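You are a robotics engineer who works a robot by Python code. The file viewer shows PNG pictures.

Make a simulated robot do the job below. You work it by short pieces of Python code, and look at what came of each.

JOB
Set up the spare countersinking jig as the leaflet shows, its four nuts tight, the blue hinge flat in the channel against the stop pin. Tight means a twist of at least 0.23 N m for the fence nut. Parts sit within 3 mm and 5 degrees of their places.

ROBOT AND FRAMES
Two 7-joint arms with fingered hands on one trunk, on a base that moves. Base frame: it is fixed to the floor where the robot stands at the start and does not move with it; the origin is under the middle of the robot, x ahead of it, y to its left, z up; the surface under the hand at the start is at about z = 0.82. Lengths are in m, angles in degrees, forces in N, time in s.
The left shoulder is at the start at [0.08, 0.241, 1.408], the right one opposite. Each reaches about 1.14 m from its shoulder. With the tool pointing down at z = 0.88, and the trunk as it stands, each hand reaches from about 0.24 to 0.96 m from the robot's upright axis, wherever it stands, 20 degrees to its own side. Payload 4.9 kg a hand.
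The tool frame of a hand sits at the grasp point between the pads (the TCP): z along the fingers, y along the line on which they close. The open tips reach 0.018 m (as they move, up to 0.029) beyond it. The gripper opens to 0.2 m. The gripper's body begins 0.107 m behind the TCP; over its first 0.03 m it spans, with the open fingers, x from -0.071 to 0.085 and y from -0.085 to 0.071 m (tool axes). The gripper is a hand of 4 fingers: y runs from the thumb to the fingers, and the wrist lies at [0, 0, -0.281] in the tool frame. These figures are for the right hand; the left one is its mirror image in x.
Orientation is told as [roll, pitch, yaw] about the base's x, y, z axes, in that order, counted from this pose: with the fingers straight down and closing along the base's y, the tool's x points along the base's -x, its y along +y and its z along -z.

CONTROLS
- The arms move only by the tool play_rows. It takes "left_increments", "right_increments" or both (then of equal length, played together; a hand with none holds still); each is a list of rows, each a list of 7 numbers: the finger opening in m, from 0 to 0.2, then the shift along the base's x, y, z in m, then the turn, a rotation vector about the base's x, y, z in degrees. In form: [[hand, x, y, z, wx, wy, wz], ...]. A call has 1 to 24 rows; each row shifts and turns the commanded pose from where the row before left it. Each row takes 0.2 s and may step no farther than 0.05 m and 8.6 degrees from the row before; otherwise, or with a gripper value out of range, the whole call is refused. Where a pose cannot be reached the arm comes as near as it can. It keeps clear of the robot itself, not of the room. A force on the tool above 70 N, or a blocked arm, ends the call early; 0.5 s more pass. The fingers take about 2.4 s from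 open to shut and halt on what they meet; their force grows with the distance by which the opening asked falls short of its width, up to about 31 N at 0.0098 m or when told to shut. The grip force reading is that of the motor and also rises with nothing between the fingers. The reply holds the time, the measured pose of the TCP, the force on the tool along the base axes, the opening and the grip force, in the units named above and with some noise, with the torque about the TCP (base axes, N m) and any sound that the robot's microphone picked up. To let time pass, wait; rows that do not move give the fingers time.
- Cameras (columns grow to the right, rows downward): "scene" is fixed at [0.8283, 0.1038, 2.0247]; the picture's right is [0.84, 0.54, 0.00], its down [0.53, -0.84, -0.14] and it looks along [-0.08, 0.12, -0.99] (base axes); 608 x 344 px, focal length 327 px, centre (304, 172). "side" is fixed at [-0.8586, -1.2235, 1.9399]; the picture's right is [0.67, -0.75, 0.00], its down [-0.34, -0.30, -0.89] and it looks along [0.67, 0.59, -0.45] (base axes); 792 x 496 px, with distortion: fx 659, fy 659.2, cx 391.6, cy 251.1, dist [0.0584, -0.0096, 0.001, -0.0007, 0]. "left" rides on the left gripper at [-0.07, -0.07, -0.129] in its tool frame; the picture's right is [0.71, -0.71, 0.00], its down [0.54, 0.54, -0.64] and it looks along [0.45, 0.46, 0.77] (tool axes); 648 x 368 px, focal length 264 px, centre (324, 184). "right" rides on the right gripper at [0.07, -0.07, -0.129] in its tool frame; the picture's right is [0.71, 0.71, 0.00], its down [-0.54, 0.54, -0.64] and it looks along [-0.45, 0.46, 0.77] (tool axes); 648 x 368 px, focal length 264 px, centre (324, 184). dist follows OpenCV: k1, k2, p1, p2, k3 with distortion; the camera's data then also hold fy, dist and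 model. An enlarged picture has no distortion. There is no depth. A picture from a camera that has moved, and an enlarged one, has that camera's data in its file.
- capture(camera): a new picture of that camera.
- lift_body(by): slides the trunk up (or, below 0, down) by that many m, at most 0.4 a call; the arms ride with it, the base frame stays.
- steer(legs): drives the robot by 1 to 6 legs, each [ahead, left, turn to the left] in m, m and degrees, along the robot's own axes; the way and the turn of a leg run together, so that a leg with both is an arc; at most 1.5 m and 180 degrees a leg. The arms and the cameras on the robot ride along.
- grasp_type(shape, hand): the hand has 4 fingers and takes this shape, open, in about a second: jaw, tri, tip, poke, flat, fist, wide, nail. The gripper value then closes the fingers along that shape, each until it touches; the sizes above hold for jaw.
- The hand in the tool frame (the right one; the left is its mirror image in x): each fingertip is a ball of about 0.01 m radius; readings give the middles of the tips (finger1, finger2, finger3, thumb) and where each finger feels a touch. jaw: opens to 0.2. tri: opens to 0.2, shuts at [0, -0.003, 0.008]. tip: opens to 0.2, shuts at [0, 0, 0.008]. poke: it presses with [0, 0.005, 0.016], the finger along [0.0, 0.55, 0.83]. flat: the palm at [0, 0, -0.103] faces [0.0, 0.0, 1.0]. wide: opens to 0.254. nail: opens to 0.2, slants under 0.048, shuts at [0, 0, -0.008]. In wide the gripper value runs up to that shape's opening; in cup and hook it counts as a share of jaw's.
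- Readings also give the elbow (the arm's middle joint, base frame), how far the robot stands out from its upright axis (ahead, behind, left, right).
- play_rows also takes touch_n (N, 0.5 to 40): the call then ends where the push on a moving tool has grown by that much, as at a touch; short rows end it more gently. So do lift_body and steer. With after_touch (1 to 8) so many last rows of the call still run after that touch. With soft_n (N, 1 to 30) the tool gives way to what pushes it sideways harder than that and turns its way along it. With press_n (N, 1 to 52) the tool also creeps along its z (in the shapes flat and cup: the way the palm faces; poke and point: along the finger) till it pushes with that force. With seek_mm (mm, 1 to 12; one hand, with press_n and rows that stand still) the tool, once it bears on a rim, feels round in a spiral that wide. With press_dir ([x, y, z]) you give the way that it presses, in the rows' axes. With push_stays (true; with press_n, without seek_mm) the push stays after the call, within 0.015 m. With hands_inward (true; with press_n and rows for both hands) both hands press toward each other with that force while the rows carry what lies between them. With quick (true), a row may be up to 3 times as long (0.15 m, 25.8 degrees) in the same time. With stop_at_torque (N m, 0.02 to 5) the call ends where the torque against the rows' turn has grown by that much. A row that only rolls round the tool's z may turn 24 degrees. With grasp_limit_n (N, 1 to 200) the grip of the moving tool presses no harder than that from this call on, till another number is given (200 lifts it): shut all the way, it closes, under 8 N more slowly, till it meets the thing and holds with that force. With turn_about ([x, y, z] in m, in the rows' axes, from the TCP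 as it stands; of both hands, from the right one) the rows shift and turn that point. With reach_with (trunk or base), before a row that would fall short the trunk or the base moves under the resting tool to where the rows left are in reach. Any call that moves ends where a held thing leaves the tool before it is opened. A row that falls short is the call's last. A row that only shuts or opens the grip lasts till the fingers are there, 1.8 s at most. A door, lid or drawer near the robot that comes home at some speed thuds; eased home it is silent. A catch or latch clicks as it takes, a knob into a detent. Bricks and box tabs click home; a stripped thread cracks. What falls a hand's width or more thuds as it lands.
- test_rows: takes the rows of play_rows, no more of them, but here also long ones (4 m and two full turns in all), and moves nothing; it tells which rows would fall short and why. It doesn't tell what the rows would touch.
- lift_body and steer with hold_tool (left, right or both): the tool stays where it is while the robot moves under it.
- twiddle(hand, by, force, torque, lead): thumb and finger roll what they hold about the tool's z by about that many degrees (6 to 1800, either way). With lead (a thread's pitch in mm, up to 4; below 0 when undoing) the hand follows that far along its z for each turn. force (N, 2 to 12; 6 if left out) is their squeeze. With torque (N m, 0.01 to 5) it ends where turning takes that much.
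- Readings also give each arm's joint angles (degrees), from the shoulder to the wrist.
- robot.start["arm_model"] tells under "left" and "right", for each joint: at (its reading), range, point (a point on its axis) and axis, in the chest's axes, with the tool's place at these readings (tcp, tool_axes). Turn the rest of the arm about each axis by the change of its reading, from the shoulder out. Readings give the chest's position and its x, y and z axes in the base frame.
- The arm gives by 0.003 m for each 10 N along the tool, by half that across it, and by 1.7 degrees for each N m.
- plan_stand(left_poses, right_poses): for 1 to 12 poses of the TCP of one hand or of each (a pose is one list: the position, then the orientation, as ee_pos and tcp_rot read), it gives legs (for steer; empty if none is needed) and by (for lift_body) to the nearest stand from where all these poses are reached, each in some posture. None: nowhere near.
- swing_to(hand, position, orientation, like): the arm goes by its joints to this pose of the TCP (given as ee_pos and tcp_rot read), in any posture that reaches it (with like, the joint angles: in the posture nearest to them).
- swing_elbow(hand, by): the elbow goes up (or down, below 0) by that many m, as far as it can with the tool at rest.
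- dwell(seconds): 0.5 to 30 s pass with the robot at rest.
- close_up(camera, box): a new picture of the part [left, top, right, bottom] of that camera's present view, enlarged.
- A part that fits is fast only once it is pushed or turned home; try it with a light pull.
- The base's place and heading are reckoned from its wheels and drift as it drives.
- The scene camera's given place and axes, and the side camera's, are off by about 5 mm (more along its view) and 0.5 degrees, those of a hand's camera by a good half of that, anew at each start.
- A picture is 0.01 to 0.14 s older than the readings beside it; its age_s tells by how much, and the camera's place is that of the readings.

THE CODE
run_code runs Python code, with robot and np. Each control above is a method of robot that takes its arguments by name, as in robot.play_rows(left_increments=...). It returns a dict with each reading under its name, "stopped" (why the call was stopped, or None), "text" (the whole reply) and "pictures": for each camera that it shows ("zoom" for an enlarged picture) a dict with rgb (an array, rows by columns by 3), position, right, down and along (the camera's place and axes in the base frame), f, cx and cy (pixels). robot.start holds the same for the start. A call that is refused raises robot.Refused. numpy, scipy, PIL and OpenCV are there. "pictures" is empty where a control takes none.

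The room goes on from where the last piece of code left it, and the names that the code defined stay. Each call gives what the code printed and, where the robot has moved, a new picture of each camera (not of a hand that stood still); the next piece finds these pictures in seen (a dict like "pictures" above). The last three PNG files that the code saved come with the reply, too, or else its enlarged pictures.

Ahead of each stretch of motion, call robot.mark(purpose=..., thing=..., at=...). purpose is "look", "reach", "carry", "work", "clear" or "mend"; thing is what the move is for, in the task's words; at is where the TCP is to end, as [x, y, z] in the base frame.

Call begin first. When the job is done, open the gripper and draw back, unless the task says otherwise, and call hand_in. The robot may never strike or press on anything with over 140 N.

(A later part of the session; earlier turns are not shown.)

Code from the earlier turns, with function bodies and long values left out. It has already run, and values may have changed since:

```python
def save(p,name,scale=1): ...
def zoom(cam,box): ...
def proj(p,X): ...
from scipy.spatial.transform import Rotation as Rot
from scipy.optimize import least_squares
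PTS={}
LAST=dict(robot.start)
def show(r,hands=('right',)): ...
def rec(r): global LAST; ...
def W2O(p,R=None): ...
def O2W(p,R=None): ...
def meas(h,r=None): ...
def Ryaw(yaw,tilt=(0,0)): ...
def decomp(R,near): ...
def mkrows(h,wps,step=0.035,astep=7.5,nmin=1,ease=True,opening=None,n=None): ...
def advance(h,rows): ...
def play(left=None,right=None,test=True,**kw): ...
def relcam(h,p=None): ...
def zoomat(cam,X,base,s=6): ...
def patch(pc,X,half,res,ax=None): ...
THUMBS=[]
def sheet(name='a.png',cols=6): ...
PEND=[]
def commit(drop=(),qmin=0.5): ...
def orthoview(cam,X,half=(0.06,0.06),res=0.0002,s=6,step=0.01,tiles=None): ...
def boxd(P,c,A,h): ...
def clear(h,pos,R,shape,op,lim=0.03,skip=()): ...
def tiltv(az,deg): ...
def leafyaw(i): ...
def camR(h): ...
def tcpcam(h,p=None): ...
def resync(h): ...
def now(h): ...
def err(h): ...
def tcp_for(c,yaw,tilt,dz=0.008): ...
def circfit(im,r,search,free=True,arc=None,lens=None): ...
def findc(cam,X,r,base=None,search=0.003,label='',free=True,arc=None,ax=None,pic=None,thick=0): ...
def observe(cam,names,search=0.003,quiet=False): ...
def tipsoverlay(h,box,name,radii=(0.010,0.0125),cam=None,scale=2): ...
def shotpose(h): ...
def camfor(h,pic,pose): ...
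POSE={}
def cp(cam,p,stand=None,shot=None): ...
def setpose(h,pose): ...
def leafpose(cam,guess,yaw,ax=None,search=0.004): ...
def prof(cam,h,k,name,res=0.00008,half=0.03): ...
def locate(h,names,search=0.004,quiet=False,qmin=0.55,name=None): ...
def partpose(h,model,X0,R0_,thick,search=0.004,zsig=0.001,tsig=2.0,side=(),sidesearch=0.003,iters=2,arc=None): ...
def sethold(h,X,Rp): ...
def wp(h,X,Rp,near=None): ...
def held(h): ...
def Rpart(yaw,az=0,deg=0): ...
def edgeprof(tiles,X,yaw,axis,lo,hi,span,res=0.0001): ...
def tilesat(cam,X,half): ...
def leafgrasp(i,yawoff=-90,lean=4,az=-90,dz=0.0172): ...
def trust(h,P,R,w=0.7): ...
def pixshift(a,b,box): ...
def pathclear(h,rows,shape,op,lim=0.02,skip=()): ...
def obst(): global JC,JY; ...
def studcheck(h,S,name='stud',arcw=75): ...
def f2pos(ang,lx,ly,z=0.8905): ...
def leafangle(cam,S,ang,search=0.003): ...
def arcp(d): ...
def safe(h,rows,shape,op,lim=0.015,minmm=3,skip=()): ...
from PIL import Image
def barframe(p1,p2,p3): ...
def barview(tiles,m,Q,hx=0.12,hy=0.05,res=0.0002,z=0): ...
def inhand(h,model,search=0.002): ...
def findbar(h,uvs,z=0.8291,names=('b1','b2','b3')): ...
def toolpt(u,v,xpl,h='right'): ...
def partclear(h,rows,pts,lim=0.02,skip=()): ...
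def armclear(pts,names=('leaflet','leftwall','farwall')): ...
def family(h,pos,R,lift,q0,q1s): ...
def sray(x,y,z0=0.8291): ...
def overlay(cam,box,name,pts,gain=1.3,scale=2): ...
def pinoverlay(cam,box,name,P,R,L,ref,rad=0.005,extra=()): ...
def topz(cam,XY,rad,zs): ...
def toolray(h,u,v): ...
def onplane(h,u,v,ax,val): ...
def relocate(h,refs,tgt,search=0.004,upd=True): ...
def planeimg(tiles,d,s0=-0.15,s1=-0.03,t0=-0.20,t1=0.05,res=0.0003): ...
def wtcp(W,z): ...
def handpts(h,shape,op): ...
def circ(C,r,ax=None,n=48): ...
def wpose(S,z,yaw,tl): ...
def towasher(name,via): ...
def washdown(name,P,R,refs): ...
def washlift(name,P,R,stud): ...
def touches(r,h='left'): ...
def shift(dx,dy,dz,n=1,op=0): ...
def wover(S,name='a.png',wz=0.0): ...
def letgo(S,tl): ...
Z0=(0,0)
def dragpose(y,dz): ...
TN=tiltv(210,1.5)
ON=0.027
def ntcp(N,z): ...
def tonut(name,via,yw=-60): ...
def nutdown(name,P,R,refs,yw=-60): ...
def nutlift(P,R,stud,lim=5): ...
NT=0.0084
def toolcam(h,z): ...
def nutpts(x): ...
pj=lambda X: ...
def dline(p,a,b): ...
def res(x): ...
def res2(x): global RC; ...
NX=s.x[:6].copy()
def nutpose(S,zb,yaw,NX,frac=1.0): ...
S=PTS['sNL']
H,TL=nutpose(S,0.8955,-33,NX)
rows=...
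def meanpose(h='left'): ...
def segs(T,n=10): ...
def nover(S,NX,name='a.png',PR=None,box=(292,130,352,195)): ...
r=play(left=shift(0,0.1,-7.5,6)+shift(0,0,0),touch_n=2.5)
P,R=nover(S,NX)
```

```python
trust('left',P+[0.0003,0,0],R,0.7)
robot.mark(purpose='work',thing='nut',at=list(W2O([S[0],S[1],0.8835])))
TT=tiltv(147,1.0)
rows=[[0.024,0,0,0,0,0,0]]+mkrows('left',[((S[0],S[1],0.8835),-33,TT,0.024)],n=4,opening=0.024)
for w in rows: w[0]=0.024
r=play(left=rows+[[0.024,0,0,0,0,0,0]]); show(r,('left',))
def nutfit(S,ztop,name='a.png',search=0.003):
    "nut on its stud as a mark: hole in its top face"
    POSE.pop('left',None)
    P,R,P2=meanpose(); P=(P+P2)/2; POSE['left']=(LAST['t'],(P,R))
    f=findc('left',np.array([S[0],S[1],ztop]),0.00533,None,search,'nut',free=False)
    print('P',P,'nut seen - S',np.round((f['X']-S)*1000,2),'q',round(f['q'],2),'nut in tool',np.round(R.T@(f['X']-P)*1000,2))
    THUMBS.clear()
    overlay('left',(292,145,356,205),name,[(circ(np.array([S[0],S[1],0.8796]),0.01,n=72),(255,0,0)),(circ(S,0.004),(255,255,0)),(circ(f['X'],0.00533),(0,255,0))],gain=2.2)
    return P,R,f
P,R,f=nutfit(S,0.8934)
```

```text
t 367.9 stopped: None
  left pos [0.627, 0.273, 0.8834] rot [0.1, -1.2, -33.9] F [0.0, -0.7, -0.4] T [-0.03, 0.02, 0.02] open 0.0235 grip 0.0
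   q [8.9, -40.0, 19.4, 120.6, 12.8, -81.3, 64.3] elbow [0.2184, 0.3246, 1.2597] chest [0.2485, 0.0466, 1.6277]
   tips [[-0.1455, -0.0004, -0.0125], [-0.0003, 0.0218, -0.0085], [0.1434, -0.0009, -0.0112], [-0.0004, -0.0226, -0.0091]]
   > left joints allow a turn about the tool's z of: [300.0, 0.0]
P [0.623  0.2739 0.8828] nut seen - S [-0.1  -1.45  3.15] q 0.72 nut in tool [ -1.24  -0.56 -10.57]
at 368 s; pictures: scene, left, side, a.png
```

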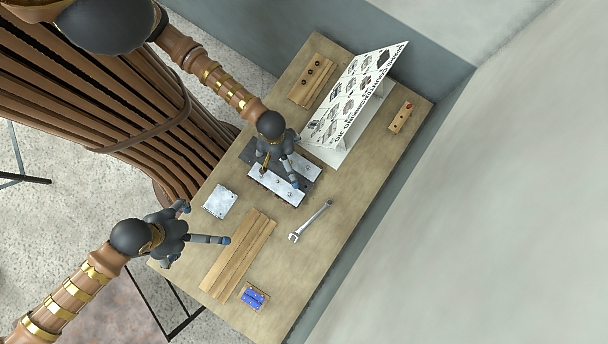

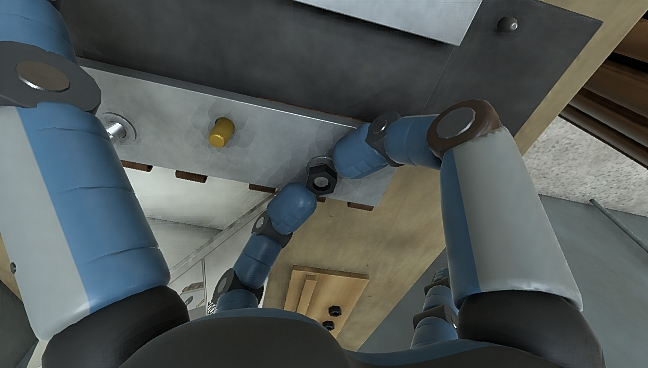

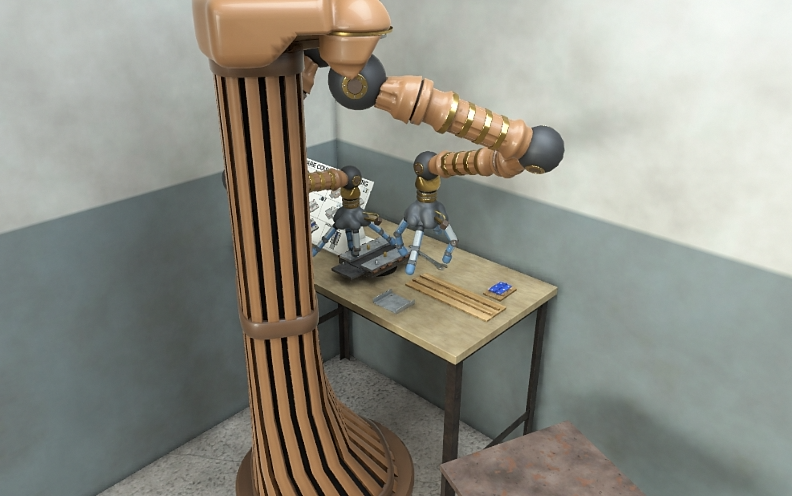

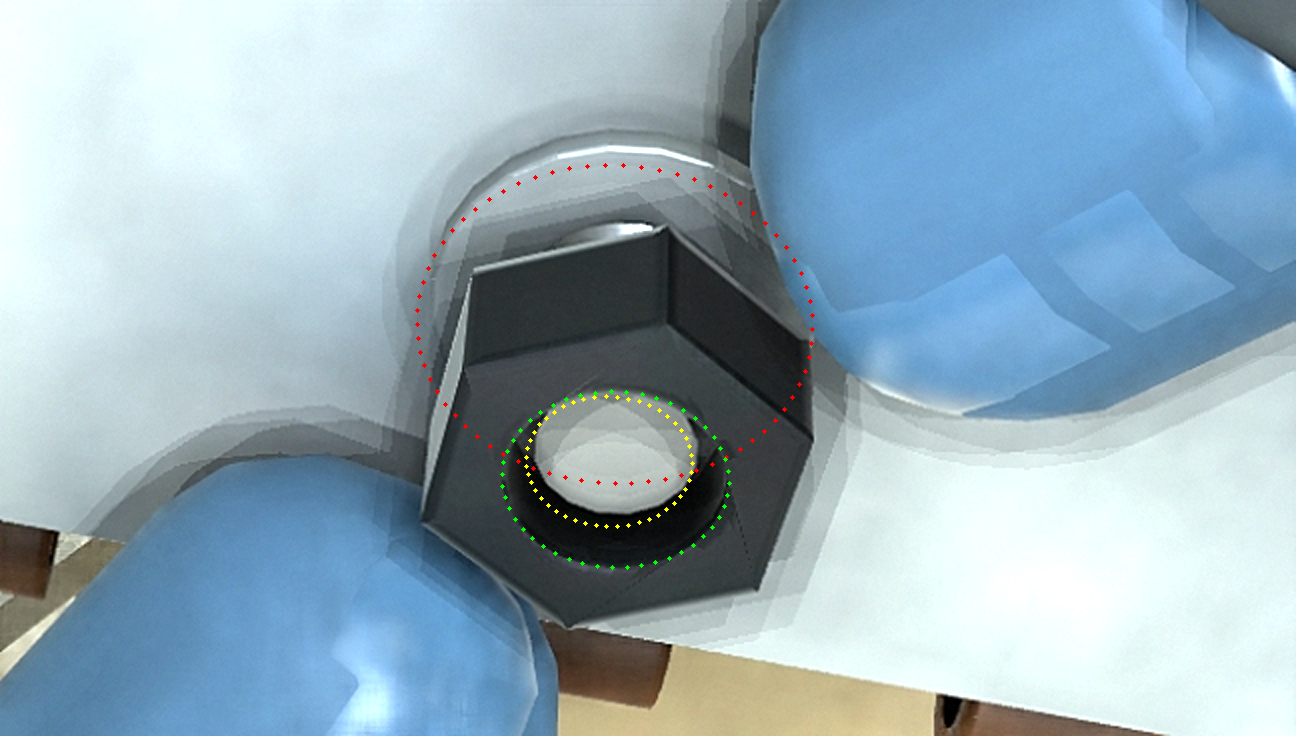

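```python
r=rec(robot.twiddle(hand='left',by=360,force=6,lead=1.5,torque=0.1)); resync('left'); show(r,('left',))
P,R,f=nutfit(S,0.8915)
```

```text
t 393.5 stopped: the twist at the wrist rose to the torque asked for
  left pos [0.6282, 0.2737, 0.8851] rot [0.7, -2.2, -51.3] F [-0.5, 0.5, -0.2] T [0.0, 0.01, -0.02] open 0.0402 grip 0.1
   q [-11.1, -46.1, 24.7, 120.7, 18.4, -75.5, 62.0] elbow [0.2448, 0.424, 1.2914] chest [0.248, 0.0484, 1.6278]
   tips [[-0.1455, -0.0004, -0.0125], [-0.0007, 0.0307, -0.0074], [0.1434, -0.0009, -0.0112], [0.0001, -0.0297, -0.0077]]
   > left_mean force: [-0.23, 0.02, 0.01]
   > right_mean force: [0.01, -0.13, 0.21]
   > fingers rolled: 8.0
   > strokes: 3
   > stopped: the twist at the wrist rose to the torque asked for
P [0.6236 0.2745 0.885 ] nut seen - S [-0.62  2.21  1.25] q 0.75 nut in tool [ 1.64  0.92 -6.53]
at 394 s; pictures: scene, left, side, a.png
```

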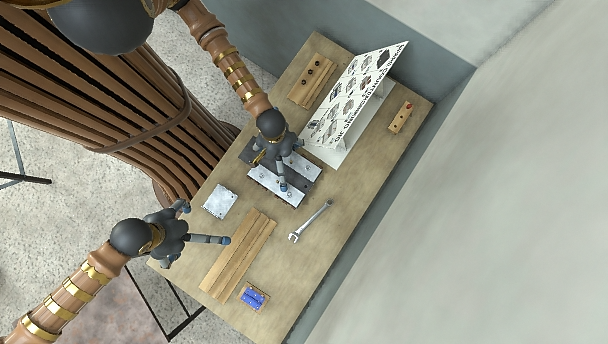

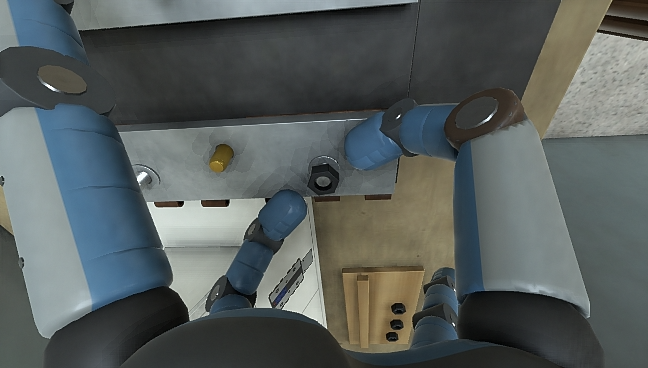

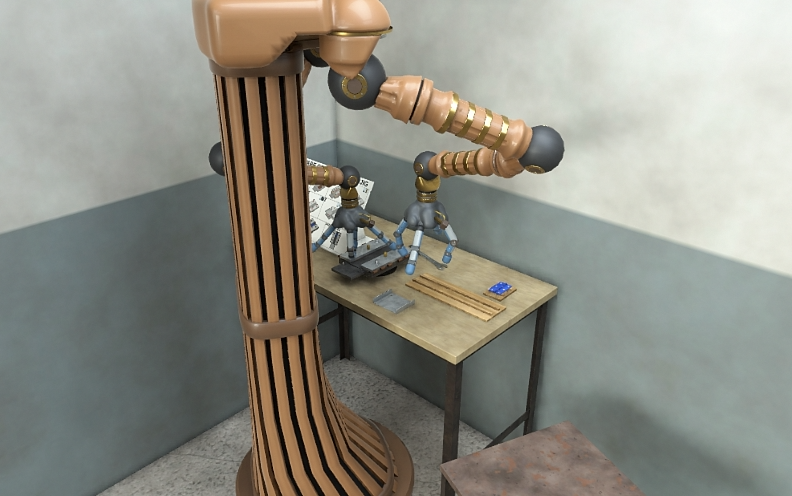

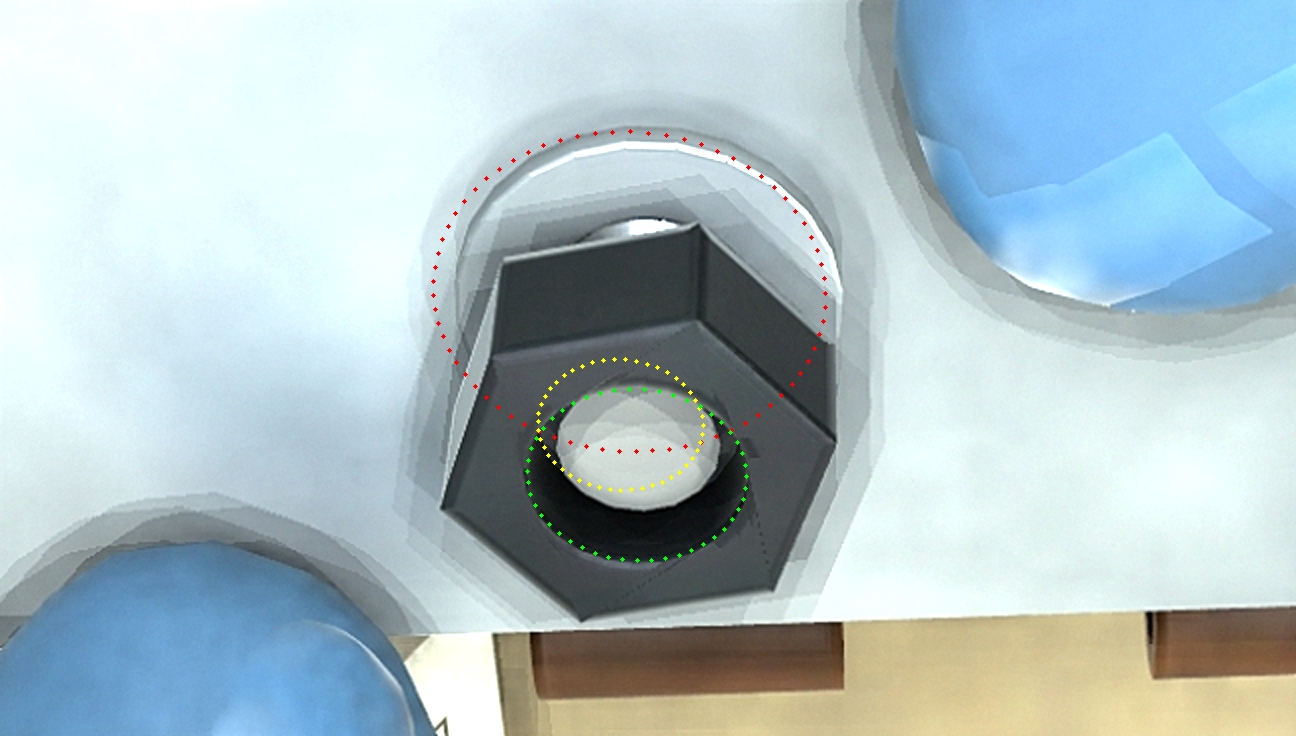

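```python
print(r['text'][-700:])
im=orthoview('scene',np.array([0.68,0.21,0.8776]),(0.16,0.12),0.0003); 
(im if isinstance(im,Image.Image) else Image.fromarray(np.asarray(im).astype(np.uint8))).save('a.png')
pr=robot.capture(camera='right')['pictures']['right']
save(zoom('right',(240,205,400,300)),'b.png',2)
o=observe('right',['sNR','sFR','sFL','hS']); PEND.clear(); THUMBS.clear()
o=observe('scene',['sNR','sFR','sFL','hS']); PEND.clear(); THUMBS.clear()
```

```text
0.01, -0.13, 0.21]
right_ft_torque: [0.01, -0.05, -0.01]
right_opening: 0.1097
right_finger_force: 0.0
right_shape: tip
right_fingertips: [[0.1456, 0.0, -0.0119], [0.0, 0.0644, 0.0081], [-0.1437, 0.0002, -0.011], [0.0002, -0.0649, 0.0085]]
right_joint angles: [17.6, 72.2, -126.3, 124.0, 53.4, -72.3, -27.2]
right_elbow: [0.4623, -0.5037, 1.4668]
trunk travel left (down, up): [-0.646, 0.194]
robot x, y, heading: [0.2444, 0.0457, -33.7]
stands out: [0.581, 0.3, 0.494, 0.419]
chest position: [0.248, 0.0484, 1.6278]
chest axes: [[0.8306, -0.5568, -0.0018], [0.5568, 0.8306, -0.0008], [0.0019, -0.0003, 1.0]]
fingers rolled: 8.0
strokes: 3
stopped: the twist at the wrist rose to the torque asked for
right sNR d mm [3.16 0.45] r 3.91 q 0.85
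right sFR d mm [ 1.42 -1.73] r 4.32 q 0.39
right sFL d mm [ 3.58 -2.74] r 4.02 q 0.49
right hS d mm [3.79 0.75] r 5.38 q 0.78
scene sNR d mm [-0.52 -0.2 ] r 4.32 q 0.79
scene sFR d mm [-0.05 -0.02] r 3.92 q 0.96
scene sFL d mm [-0.68 -0.11] r 4.3 q 0.64
scene hS d mm [-0.22 -0.11] r 5.58 q 0.93
at 394 s; pictures: a.png, b.png
```

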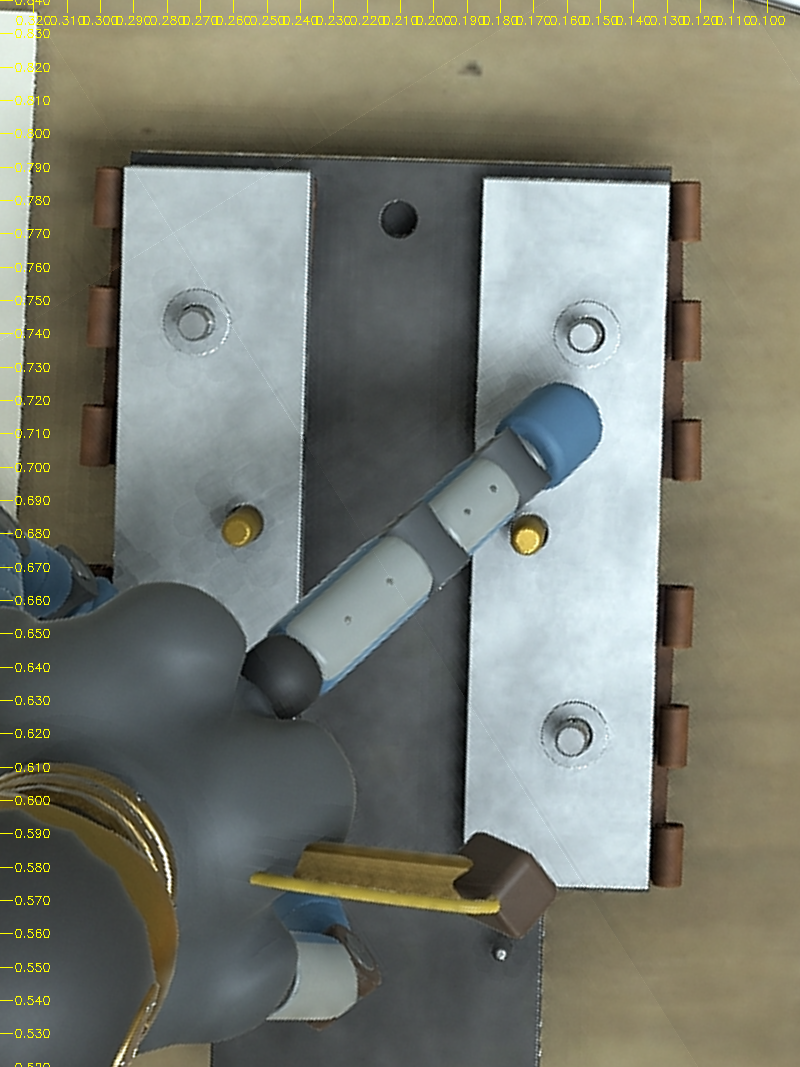

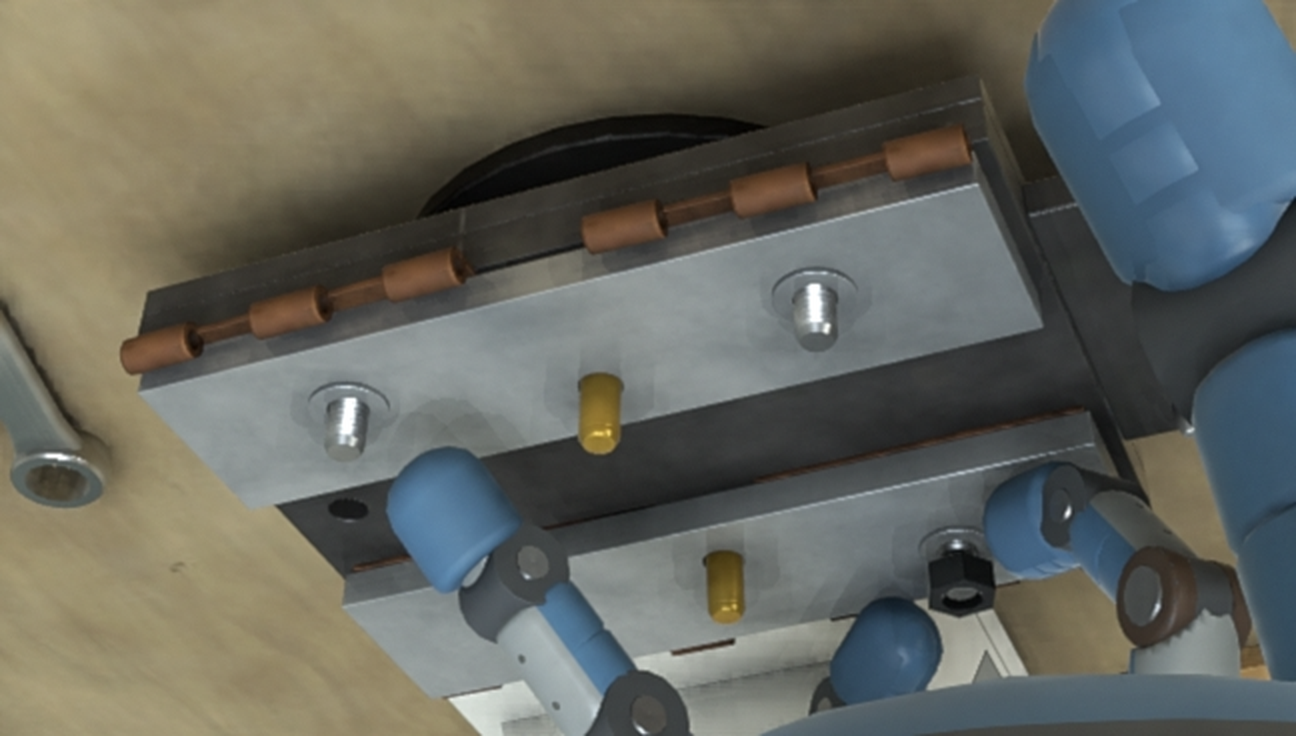

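```python
robot.mark(purpose='clear',thing='nut',at=list(W2O([S[0],S[1],0.92])))
r=play(left=[[0.036,0,0,0.004,0,0,0],[0.030,0,0,0.011,0,0,0],[ON,0,0,0.012,0,0,0]])
TN=(0,0)
r=tonut('n2',[((0.612,0.31,0.924),-54,Z0,ON),((0.570,0.42,0.920),-59,Z0,ON)])
P,R=relocate('left',['n2','n3','n4'],['n2'],search=0.005,upd=False); sheet('a.png',8)
```

```text
11
clearance {}
t 397.3 stopped: None
  left pos [0.5558, 0.5555, 0.8471] rot [0.1, 0.1, -61.0] F [0.6, 1.4, -0.7] T [0.0, 0.0, 0.03] open 0.0265 grip 0.0
   q [-5.9, -51.7, 48.0, 99.4, 39.8, -65.3, 15.1] elbow [0.2096, 0.4443, 1.3294] chest [0.2476, 0.0481, 1.6282]
   tips [[-0.1455, -0.0004, -0.0127], [0.0007, 0.0227, -0.0088], [0.1468, -0.0005, -0.0132], [0.0001, -0.023, -0.0087]]
   > left joints allow a turn about the tool's z of: [200.0, -70.0]
locate [('n2', 0.83), ('n3', 0.86), ('n4', 0.81)] P [0.55   0.5547 0.8462] -cmd [ 0.92  0.32 -0.85] shot [ 1.33 -0.4   0.16] sd [0.23 0.36 0.43] res [-0.5  0.   0.6 -0.1 -0.2  0.1]
left n2 d mm [-0.08  0.02] r 5.3 q 0.76
at 397 s; pictures: scene, left, side, a.png
```

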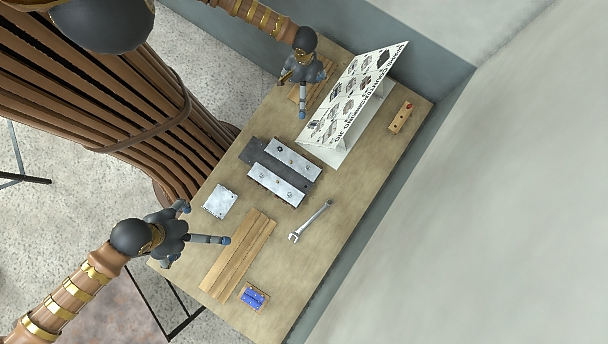

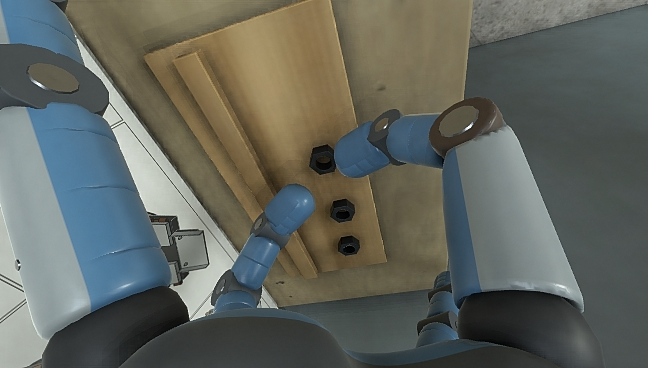

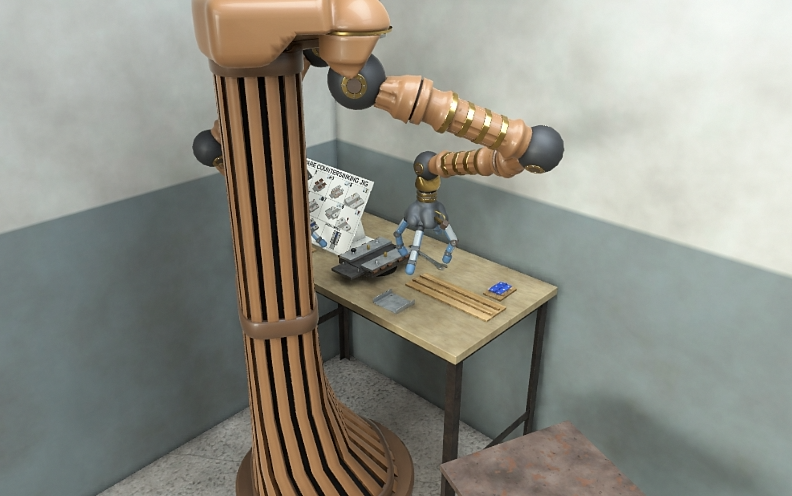

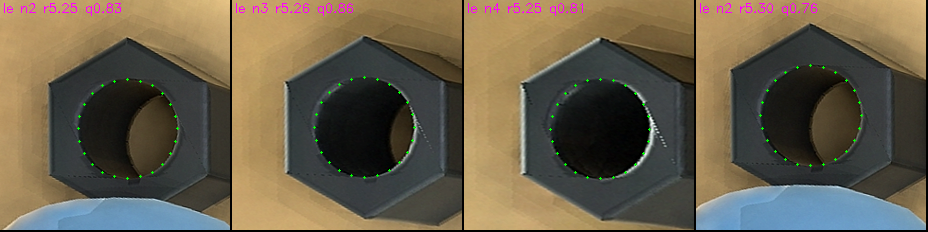

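```python
def nutpick(name,P,R,refs,stud,yw=-60,zg=0.8318):
    N=PTS[name]; trust('left',P,R,0.85)
    rows=mkrows('left',[(ntcp(N,zg),yw,TN,ON)],n=5)
    r=play(left=rows+[[ON,0,0,0,0,0,0]],touch_n=4); show(r,('left',))
    P,R=relocate('left',refs,[],upd=False); THUMBS.clear()
    nt=R.T@(N-P); print('nut top in tool',np.round(nt*1000,2))
    assert abs(nt[0])<0.0018 and abs(nt[1])<0.002 and -0.005<nt[2]<-0.002
    return nutlift(P,R,stud)
r=nutpick('n2',P,R,['n2','n3','n4'],'sFL'); print(touches(r))
z=zoom('left',(298,150,346,192)); 
im=np.clip(255*(z['rgb']/255.0)**0.55,0,255).astype(np.uint8); Image.fromarray(im).resize((im.shape[1]*2,im.shape[0]*2),Image.LANCZOS).save('a.png')
```

```text
t 398.8 stopped: None
  left pos [0.554, 0.5542, 0.832] rot [0.2, 0.1, -61.0] F [-0.2, -0.7, 0.6] T [0.0, 0.01, -0.02] open 0.0265 grip 0.1
   q [-6.1, -50.7, 47.6, 97.3, 39.3, -63.9, 14.5] elbow [0.213, 0.4393, 1.3236] chest [0.2475, 0.0482, 1.6282]
   tips [[-0.1455, -0.0004, -0.0127], [0.0007, 0.0227, -0.0088], [0.1468, -0.0005, -0.0132], [0.0001, -0.023, -0.0087]]
   > left joints allow a turn about the tool's z of: [210.0, -70.0]
locate [('n2', 0.92), ('n3', 0.86), ('n4', 0.79)] P [0.5485 0.5539 0.832 ] -cmd [-0.57 -0.42  0.24] shot [ 1.69 -0.73  0.26] sd [0.23 0.39 0.42] res [-0.6 -0.1  0.5 -0.1 -0.2  0.2]
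nut top in tool [ 0.08  0.71 -3.07]
t 401.3 stopped: None
  left pos [0.5545, 0.5543, 0.8626] rot [0.1, 0.1, -60.9] F [-0.4, 0.9, 0.1] T [-0.01, -0.03, -0.01] open 0.01 grip 4.8
   q [-5.3, -52.6, 48.5, 101.8, 40.1, -66.8, 15.5] elbow [0.2016, 0.443, 1.3343] chest [0.2477, 0.0484, 1.6282]
   tips [[-0.1239, -0.0005, 0.0033], [-0.0008, 0.016, -0.0076], [0.1224, 0.0002, 0.003], [0.0001, -0.0156, -0.0077]]
   > left_touch: [-, [-0.0004, 0.0082, 0.0006], -, [0.0001, -0.0079, -0.0005]]
   > left joints allow a turn about the tool's z of: [200.0, -70.0]
[None, [-0.0004, 0.0082, 0.0006], None, [0.0001, -0.0079, -0.0005]]
at 401 s; pictures: scene, left, side, a.png
```

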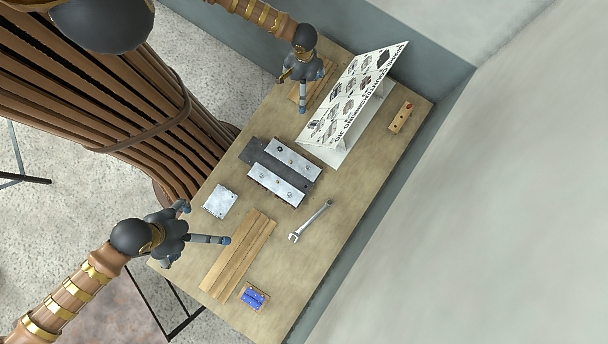

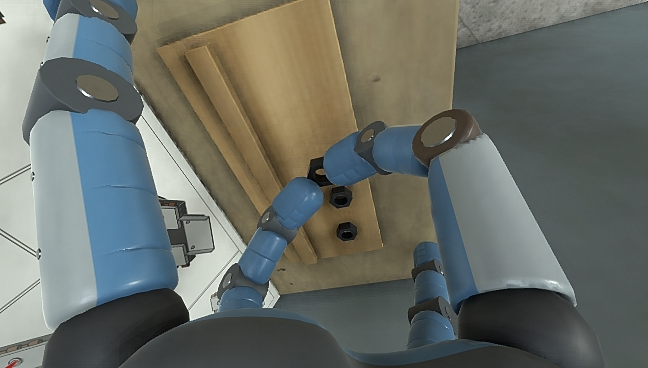

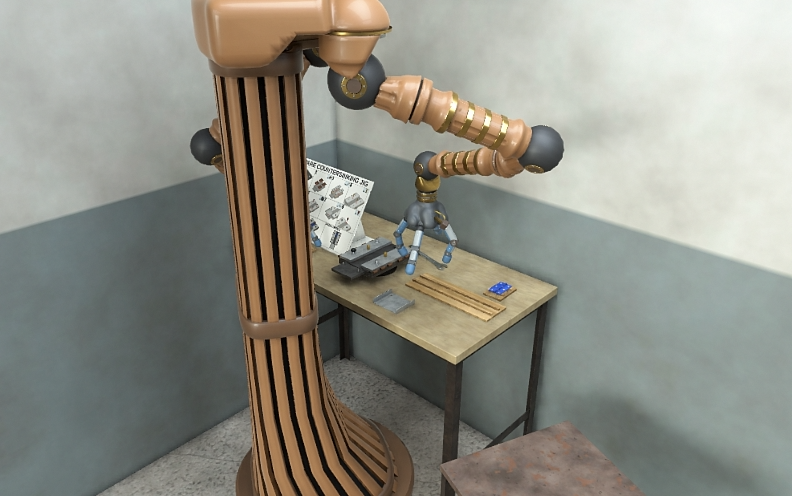

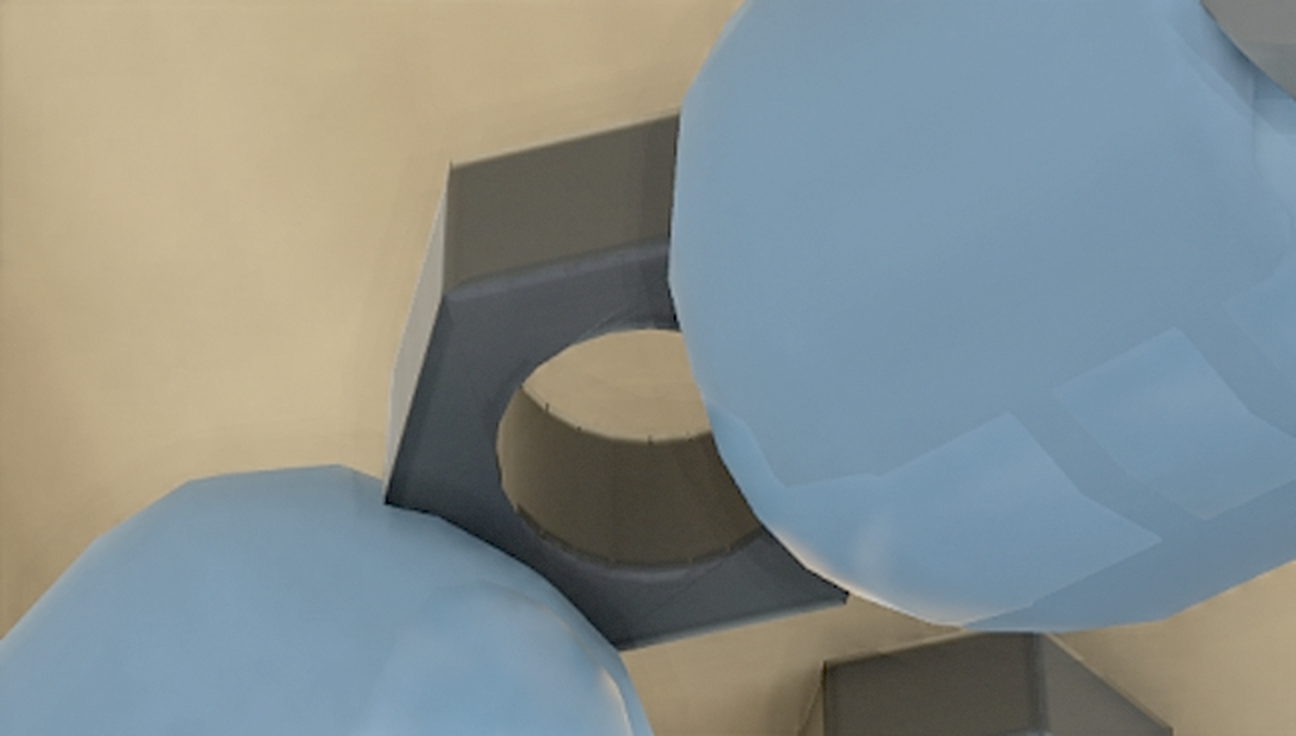

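```python
def nutclick(z,T=None,B=None,E=()):
    P,R=now('left'); POSE['left']=(LAST['t'],(P,R)); pc=cp('left',z)
    pj=lambda X: proj(pc,X@R.T+P)*2+0.5
    def rs(x):
        t,b,_,_=[pj(a) for a in nutpts(x)]; r=[]
        for k,p in (T or {}).items(): r+=list(t[k]-p)
        for k,p in (B or {}).items(): r+=list(b[k]-p)
        for f,k,l,p in E: a=t if f=='T' else b; r.append(dline(np.array(p,float),a[k],a[l]))
        Q=Rot.from_rotvec(np.radians(x[3:6])).as_matrix(); c=np.array(x[:3]); mid=c+Q@np.array([0,0,(0.3-c[2])])
        return np.r_[np.array(r)/3,(mid[1]-0.2)/0.4]
    s=least_squares(rs,[0,0,-2,0,0,0.],x_scale=[1,1,1,5,5,5]); print(np.round(s.x,2),np.round(s.fun,1)); return s.x
NX=nutclick(z,{3:(443,297),2:(385,503),0:(847,603),1:(622,651)},{3:(450,162),2:(392,375)},[('T',3,4,(668,237)),('B',3,4,(680,110))])
def nutpose2(S,zb,yaw,NX,tl):
    Q=Rot.from_rotvec(np.radians(NX[3:])).as_matrix(); b=np.array(NX[:3])/1000+Q@np.array([0,0,NT]); Rr=Ryaw(yaw,tl)
    print('nut tilt',np.round(np.degrees((Rr@Q[:,2])[:2]),1))
    return np.array([S[0],S[1],zb])-Rr@b
S=PTS['sFL']; TF=tiltv(-90,5); H=nutpose2(S,0.8955,-33,NX,TF)
for zb in(0.8955,0.885): print(clear('left',nutpose2(S,zb,-33,NX,TF),Ryaw(-33,TF),'nh',0.011,0.012))
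rows=mkrows('left',[((0.553,0.525,0.908),-60,Z0,0),((0.585,0.37,0.938),-48,tiltv(-90,2),0),((0.635,0.262,0.940),-35,tiltv(-90,6),0),((0.715,0.248,0.936),-33,tiltv(-90,6),0),((H[0]-0.002,H[1]-0.004,0.922),-33,TF,0),(H,-33,TF,0)],step=0.035,astep=7)
print(len(rows)); print(pathclear('left',rows,'nh',0.011,0.012))
```

```text
[ 0.3   0.36 -0.28 -0.98  0.86 -2.46] [ 0.2 -0.   2.8  4.1  1.4 -2.9 -8.6  2.   1.  -0.4  4.1  0.1 -0.3  3.3  0.4]
nut tilt [-0.2  6.3]
nut tilt [-0.2  6.3]
[('leaflet', 'palm', 4.1), ('sFL', 'tip', 10.2)]
nut tilt [-0.2  6.3]
[('sFL', 'tip', 1.2), ('leaflet', 'palm', 3.6), ('barL', 'tip', 9.7)]
15
{('leaflet', 'palm'): (4.1, 14), ('sFL', 'tip'): (10.2, 14)}
at 401 s; pictures: none, as the robot has not moved
```

```python
NX[:3]=[-0.2,-0.1,-1.2]; NX[3:]=[-0.5,0.5,-1.5]
H=nutpose2(S,0.8955,-33,NX,TF)
rows=mkrows('left',[((0.553,0.525,0.908),-60,Z0,0),((0.585,0.37,0.938),-48,tiltv(-90,2),0),((0.635,0.262,0.940),-35,tiltv(-90,6),0),((0.715,0.248,0.936),-33,tiltv(-90,6),0),((H[0]-0.002,H[1]-0.005,0.922),-33,TF,0),(H-[0,0.001,0],-33,TF,0)],step=0.035,astep=7)
r=play(left=rows+[[0,0,0,0,0,0,0]]*2); show(r,('left',))
P,R=nover(S,NX)
```

```text
nut tilt [-0.2  5.7]
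t 404.9 stopped: None
  left pos [0.7464, 0.2639, 0.9012] rot [4.1, 2.8, -33.1] F [-1.2, 0.4, -0.3] T [-0.02, -0.01, 0.01] open 0.0105 grip 4.7
   q [7.9, -22.2, 22.3, 114.2, 3.4, -93.9, 62.1] elbow [0.3307, 0.2758, 1.2] chest [0.2482, 0.0455, 1.629]
   tips [[-0.1213, -0.0006, 0.0043], [-0.0008, 0.016, -0.0076], [0.1224, 0.0002, 0.003], [0.0001, -0.0156, -0.0077]]
   > left_mean force: [0.45, 0.34, -0.23]
   > left_touch: [-, [-0.0012, 0.009, 0.0007], -, [0.0, -0.0082, 0.0011]]
   > right_mean force: [-0.04, -0.08, 0.3]
   > left joints allow a turn about the tool's z of: [300.0, -40.0]
P cam [0.7457 0.2681 0.9005] P read [0.7419 0.2663 0.9012]
P [0.7438 0.2672 0.9009] nut bottom - stud top mm [ 0.24 -2.91  3.45] nut axis [-0.3  5.6]
at 405 s; pictures: scene, left, side, a.png
```

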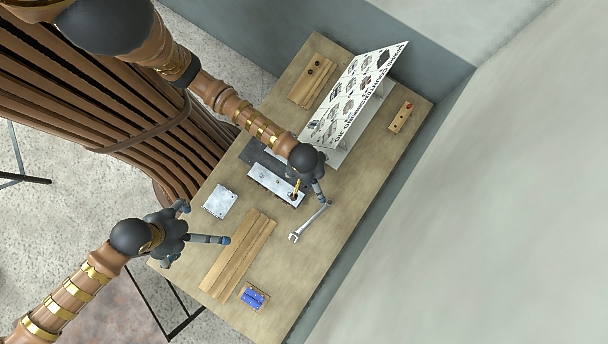

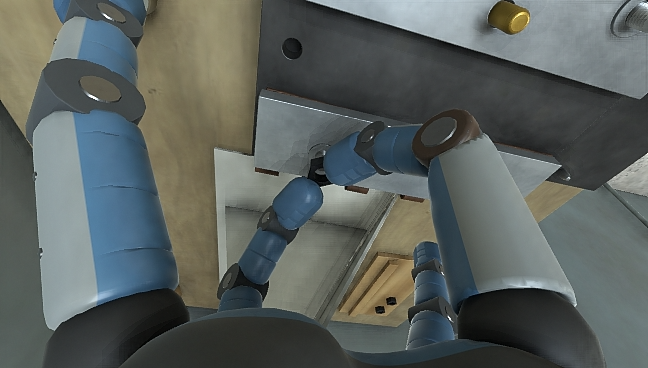

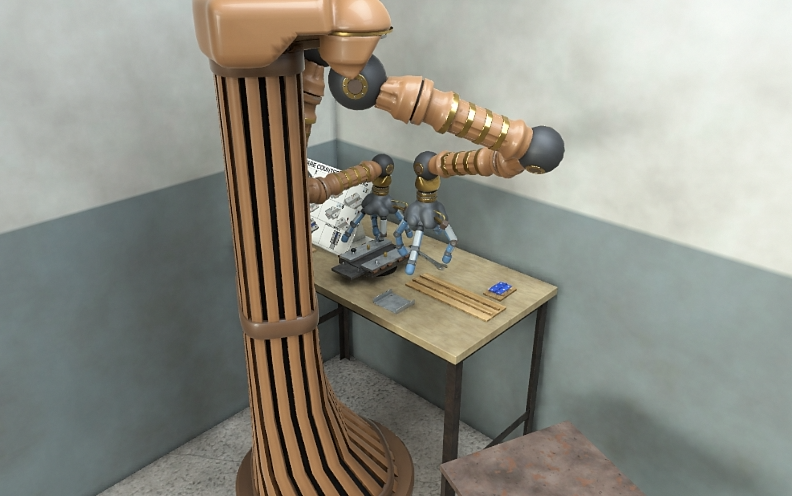

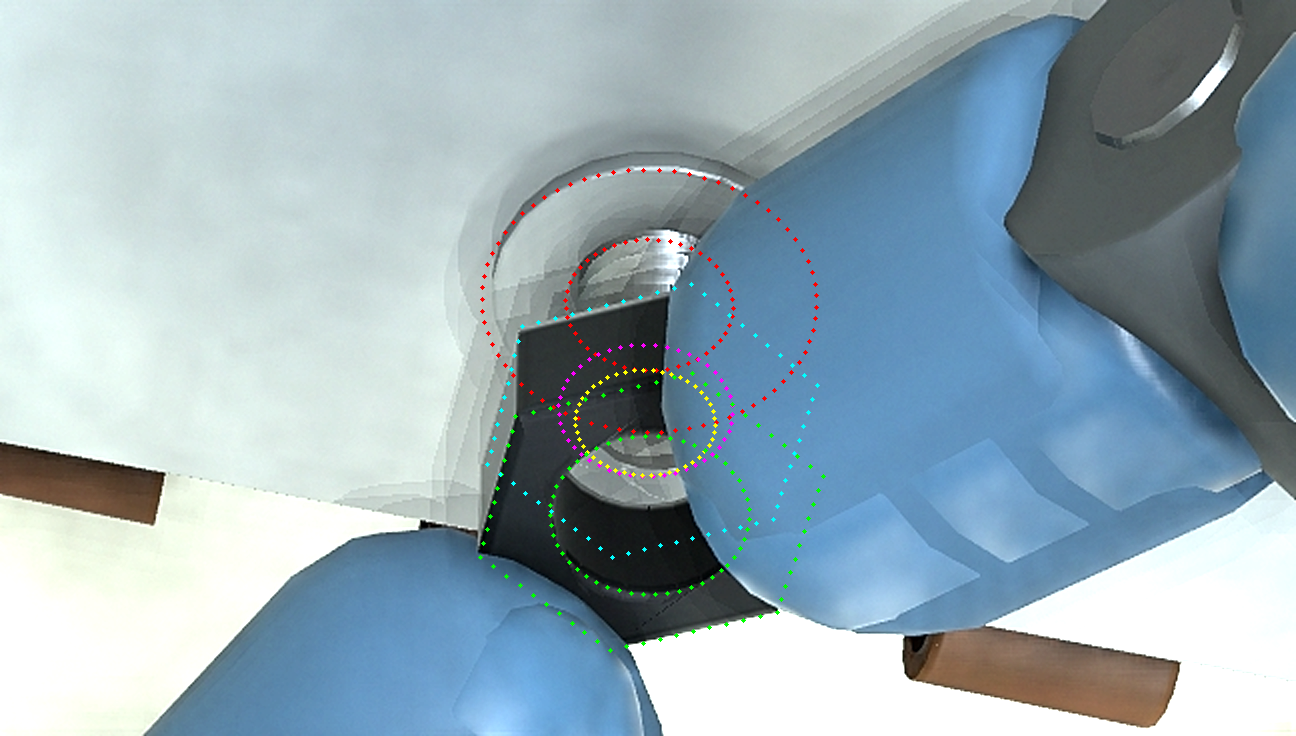

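```python
r=play(left=shift(-0.5,2.1,-2,3)+shift(0,0,0),touch_n=2.5); show(r,('left',))
P,R=nover(S,NX)
```

```text
t 406.0 stopped: None
  left pos [0.7463, 0.269, 0.9012] rot [4.1, 2.7, -33.1] F [0.7, 0.4, -0.4] T [0.01, 0.02, -0.01] open 0.0105 grip 4.7
   q [8.0, -22.4, 22.6, 114.0, 3.5, -93.5, 61.8] elbow [0.3311, 0.2744, 1.1995] chest [0.2486, 0.0456, 1.6289]
   tips [[-0.1213, -0.0006, 0.0043], [-0.0008, 0.016, -0.0076], [0.1224, 0.0002, 0.003], [0.0001, -0.0156, -0.0077]]
   > left_touch: [-, [-0.0005, 0.0098, -0.0003], -, [-0.0006, -0.0077, 0.0013]]
   > left joints allow a turn about the tool's z of: [300.0, -30.0]
P cam [0.743  0.2696 0.8996] P read [0.7418 0.2714 0.9012]
P [0.7424 0.2705 0.9004] nut bottom - stud top mm [-1.19  0.37  2.98] nut axis [-0.1  5.6]
at 406 s; pictures: scene, left, side, a.png
```

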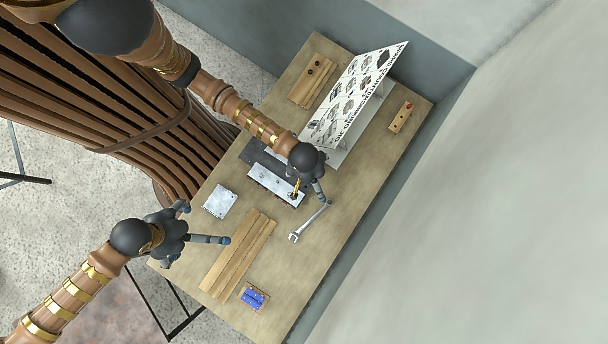

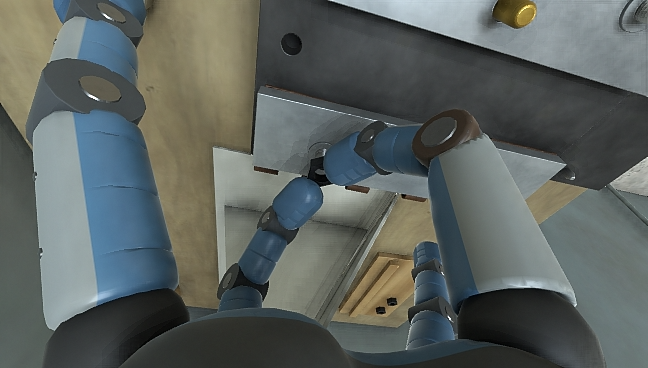

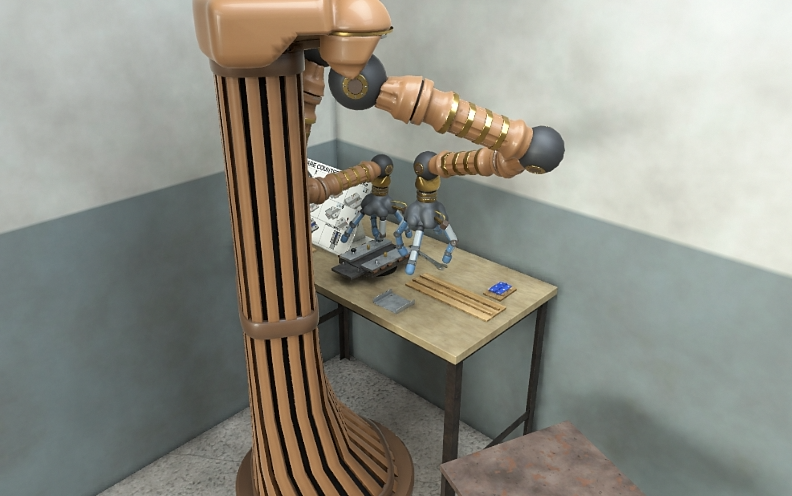

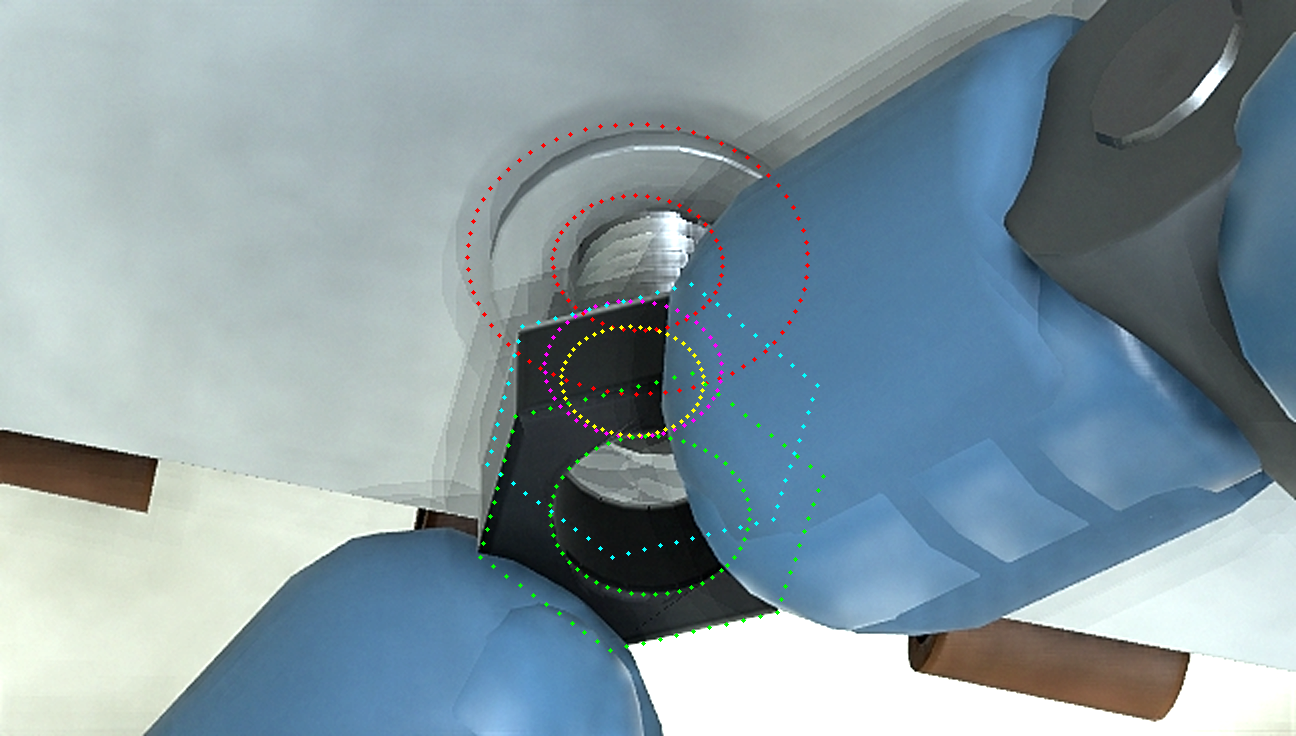

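```python
r=play(left=shift(0,0.2,-7.5,6)+shift(0,0,0),touch_n=2.5); show(r,('left',))
P,R=nover(S,NX)
```

```text
t 408.2 stopped: stopped in row 7 (left hand): the force on the tool changed by as much as was asked; the commanded pose now lies on the row's line, as far along as the tool got
  left pos [0.7466, 0.269, 0.893] rot [4.0, 2.8, -33.2] F [0.5, -2.1, -0.7] T [-0.05, -0.01, -0.05] open 0.0104 grip 4.9
   q [8.1, -22.4, 22.5, 113.0, 3.6, -92.4, 61.6] elbow [0.3291, 0.2768, 1.2014] chest [0.2489, 0.0467, 1.6261]
   tips [[-0.1213, -0.0006, 0.0043], [-0.0008, 0.016, -0.0076], [0.1224, 0.0002, 0.003], [0.0001, -0.0156, -0.0077]]
   > left_touch: [-, [0.0027, 0.0093, 0.0013], -, [-0.0022, -0.0082, 0.0019]]
   > left joints allow a turn about the tool's z of: [300.0, -30.0]
   > stopped in row 7 (left hand): the force on the tool changed by as much as was asked; the commanded pose now lies on the row's line, as far along as the tool got
P cam [0.7437 0.2718 0.8921] P read [0.7421 0.2714 0.893 ]
P [0.7429 0.2716 0.8926] nut bottom - stud top mm [-0.71  1.5  -4.85] nut axis [-0.2  5.6]
at 408 s; pictures: scene, left, side, a.png
```

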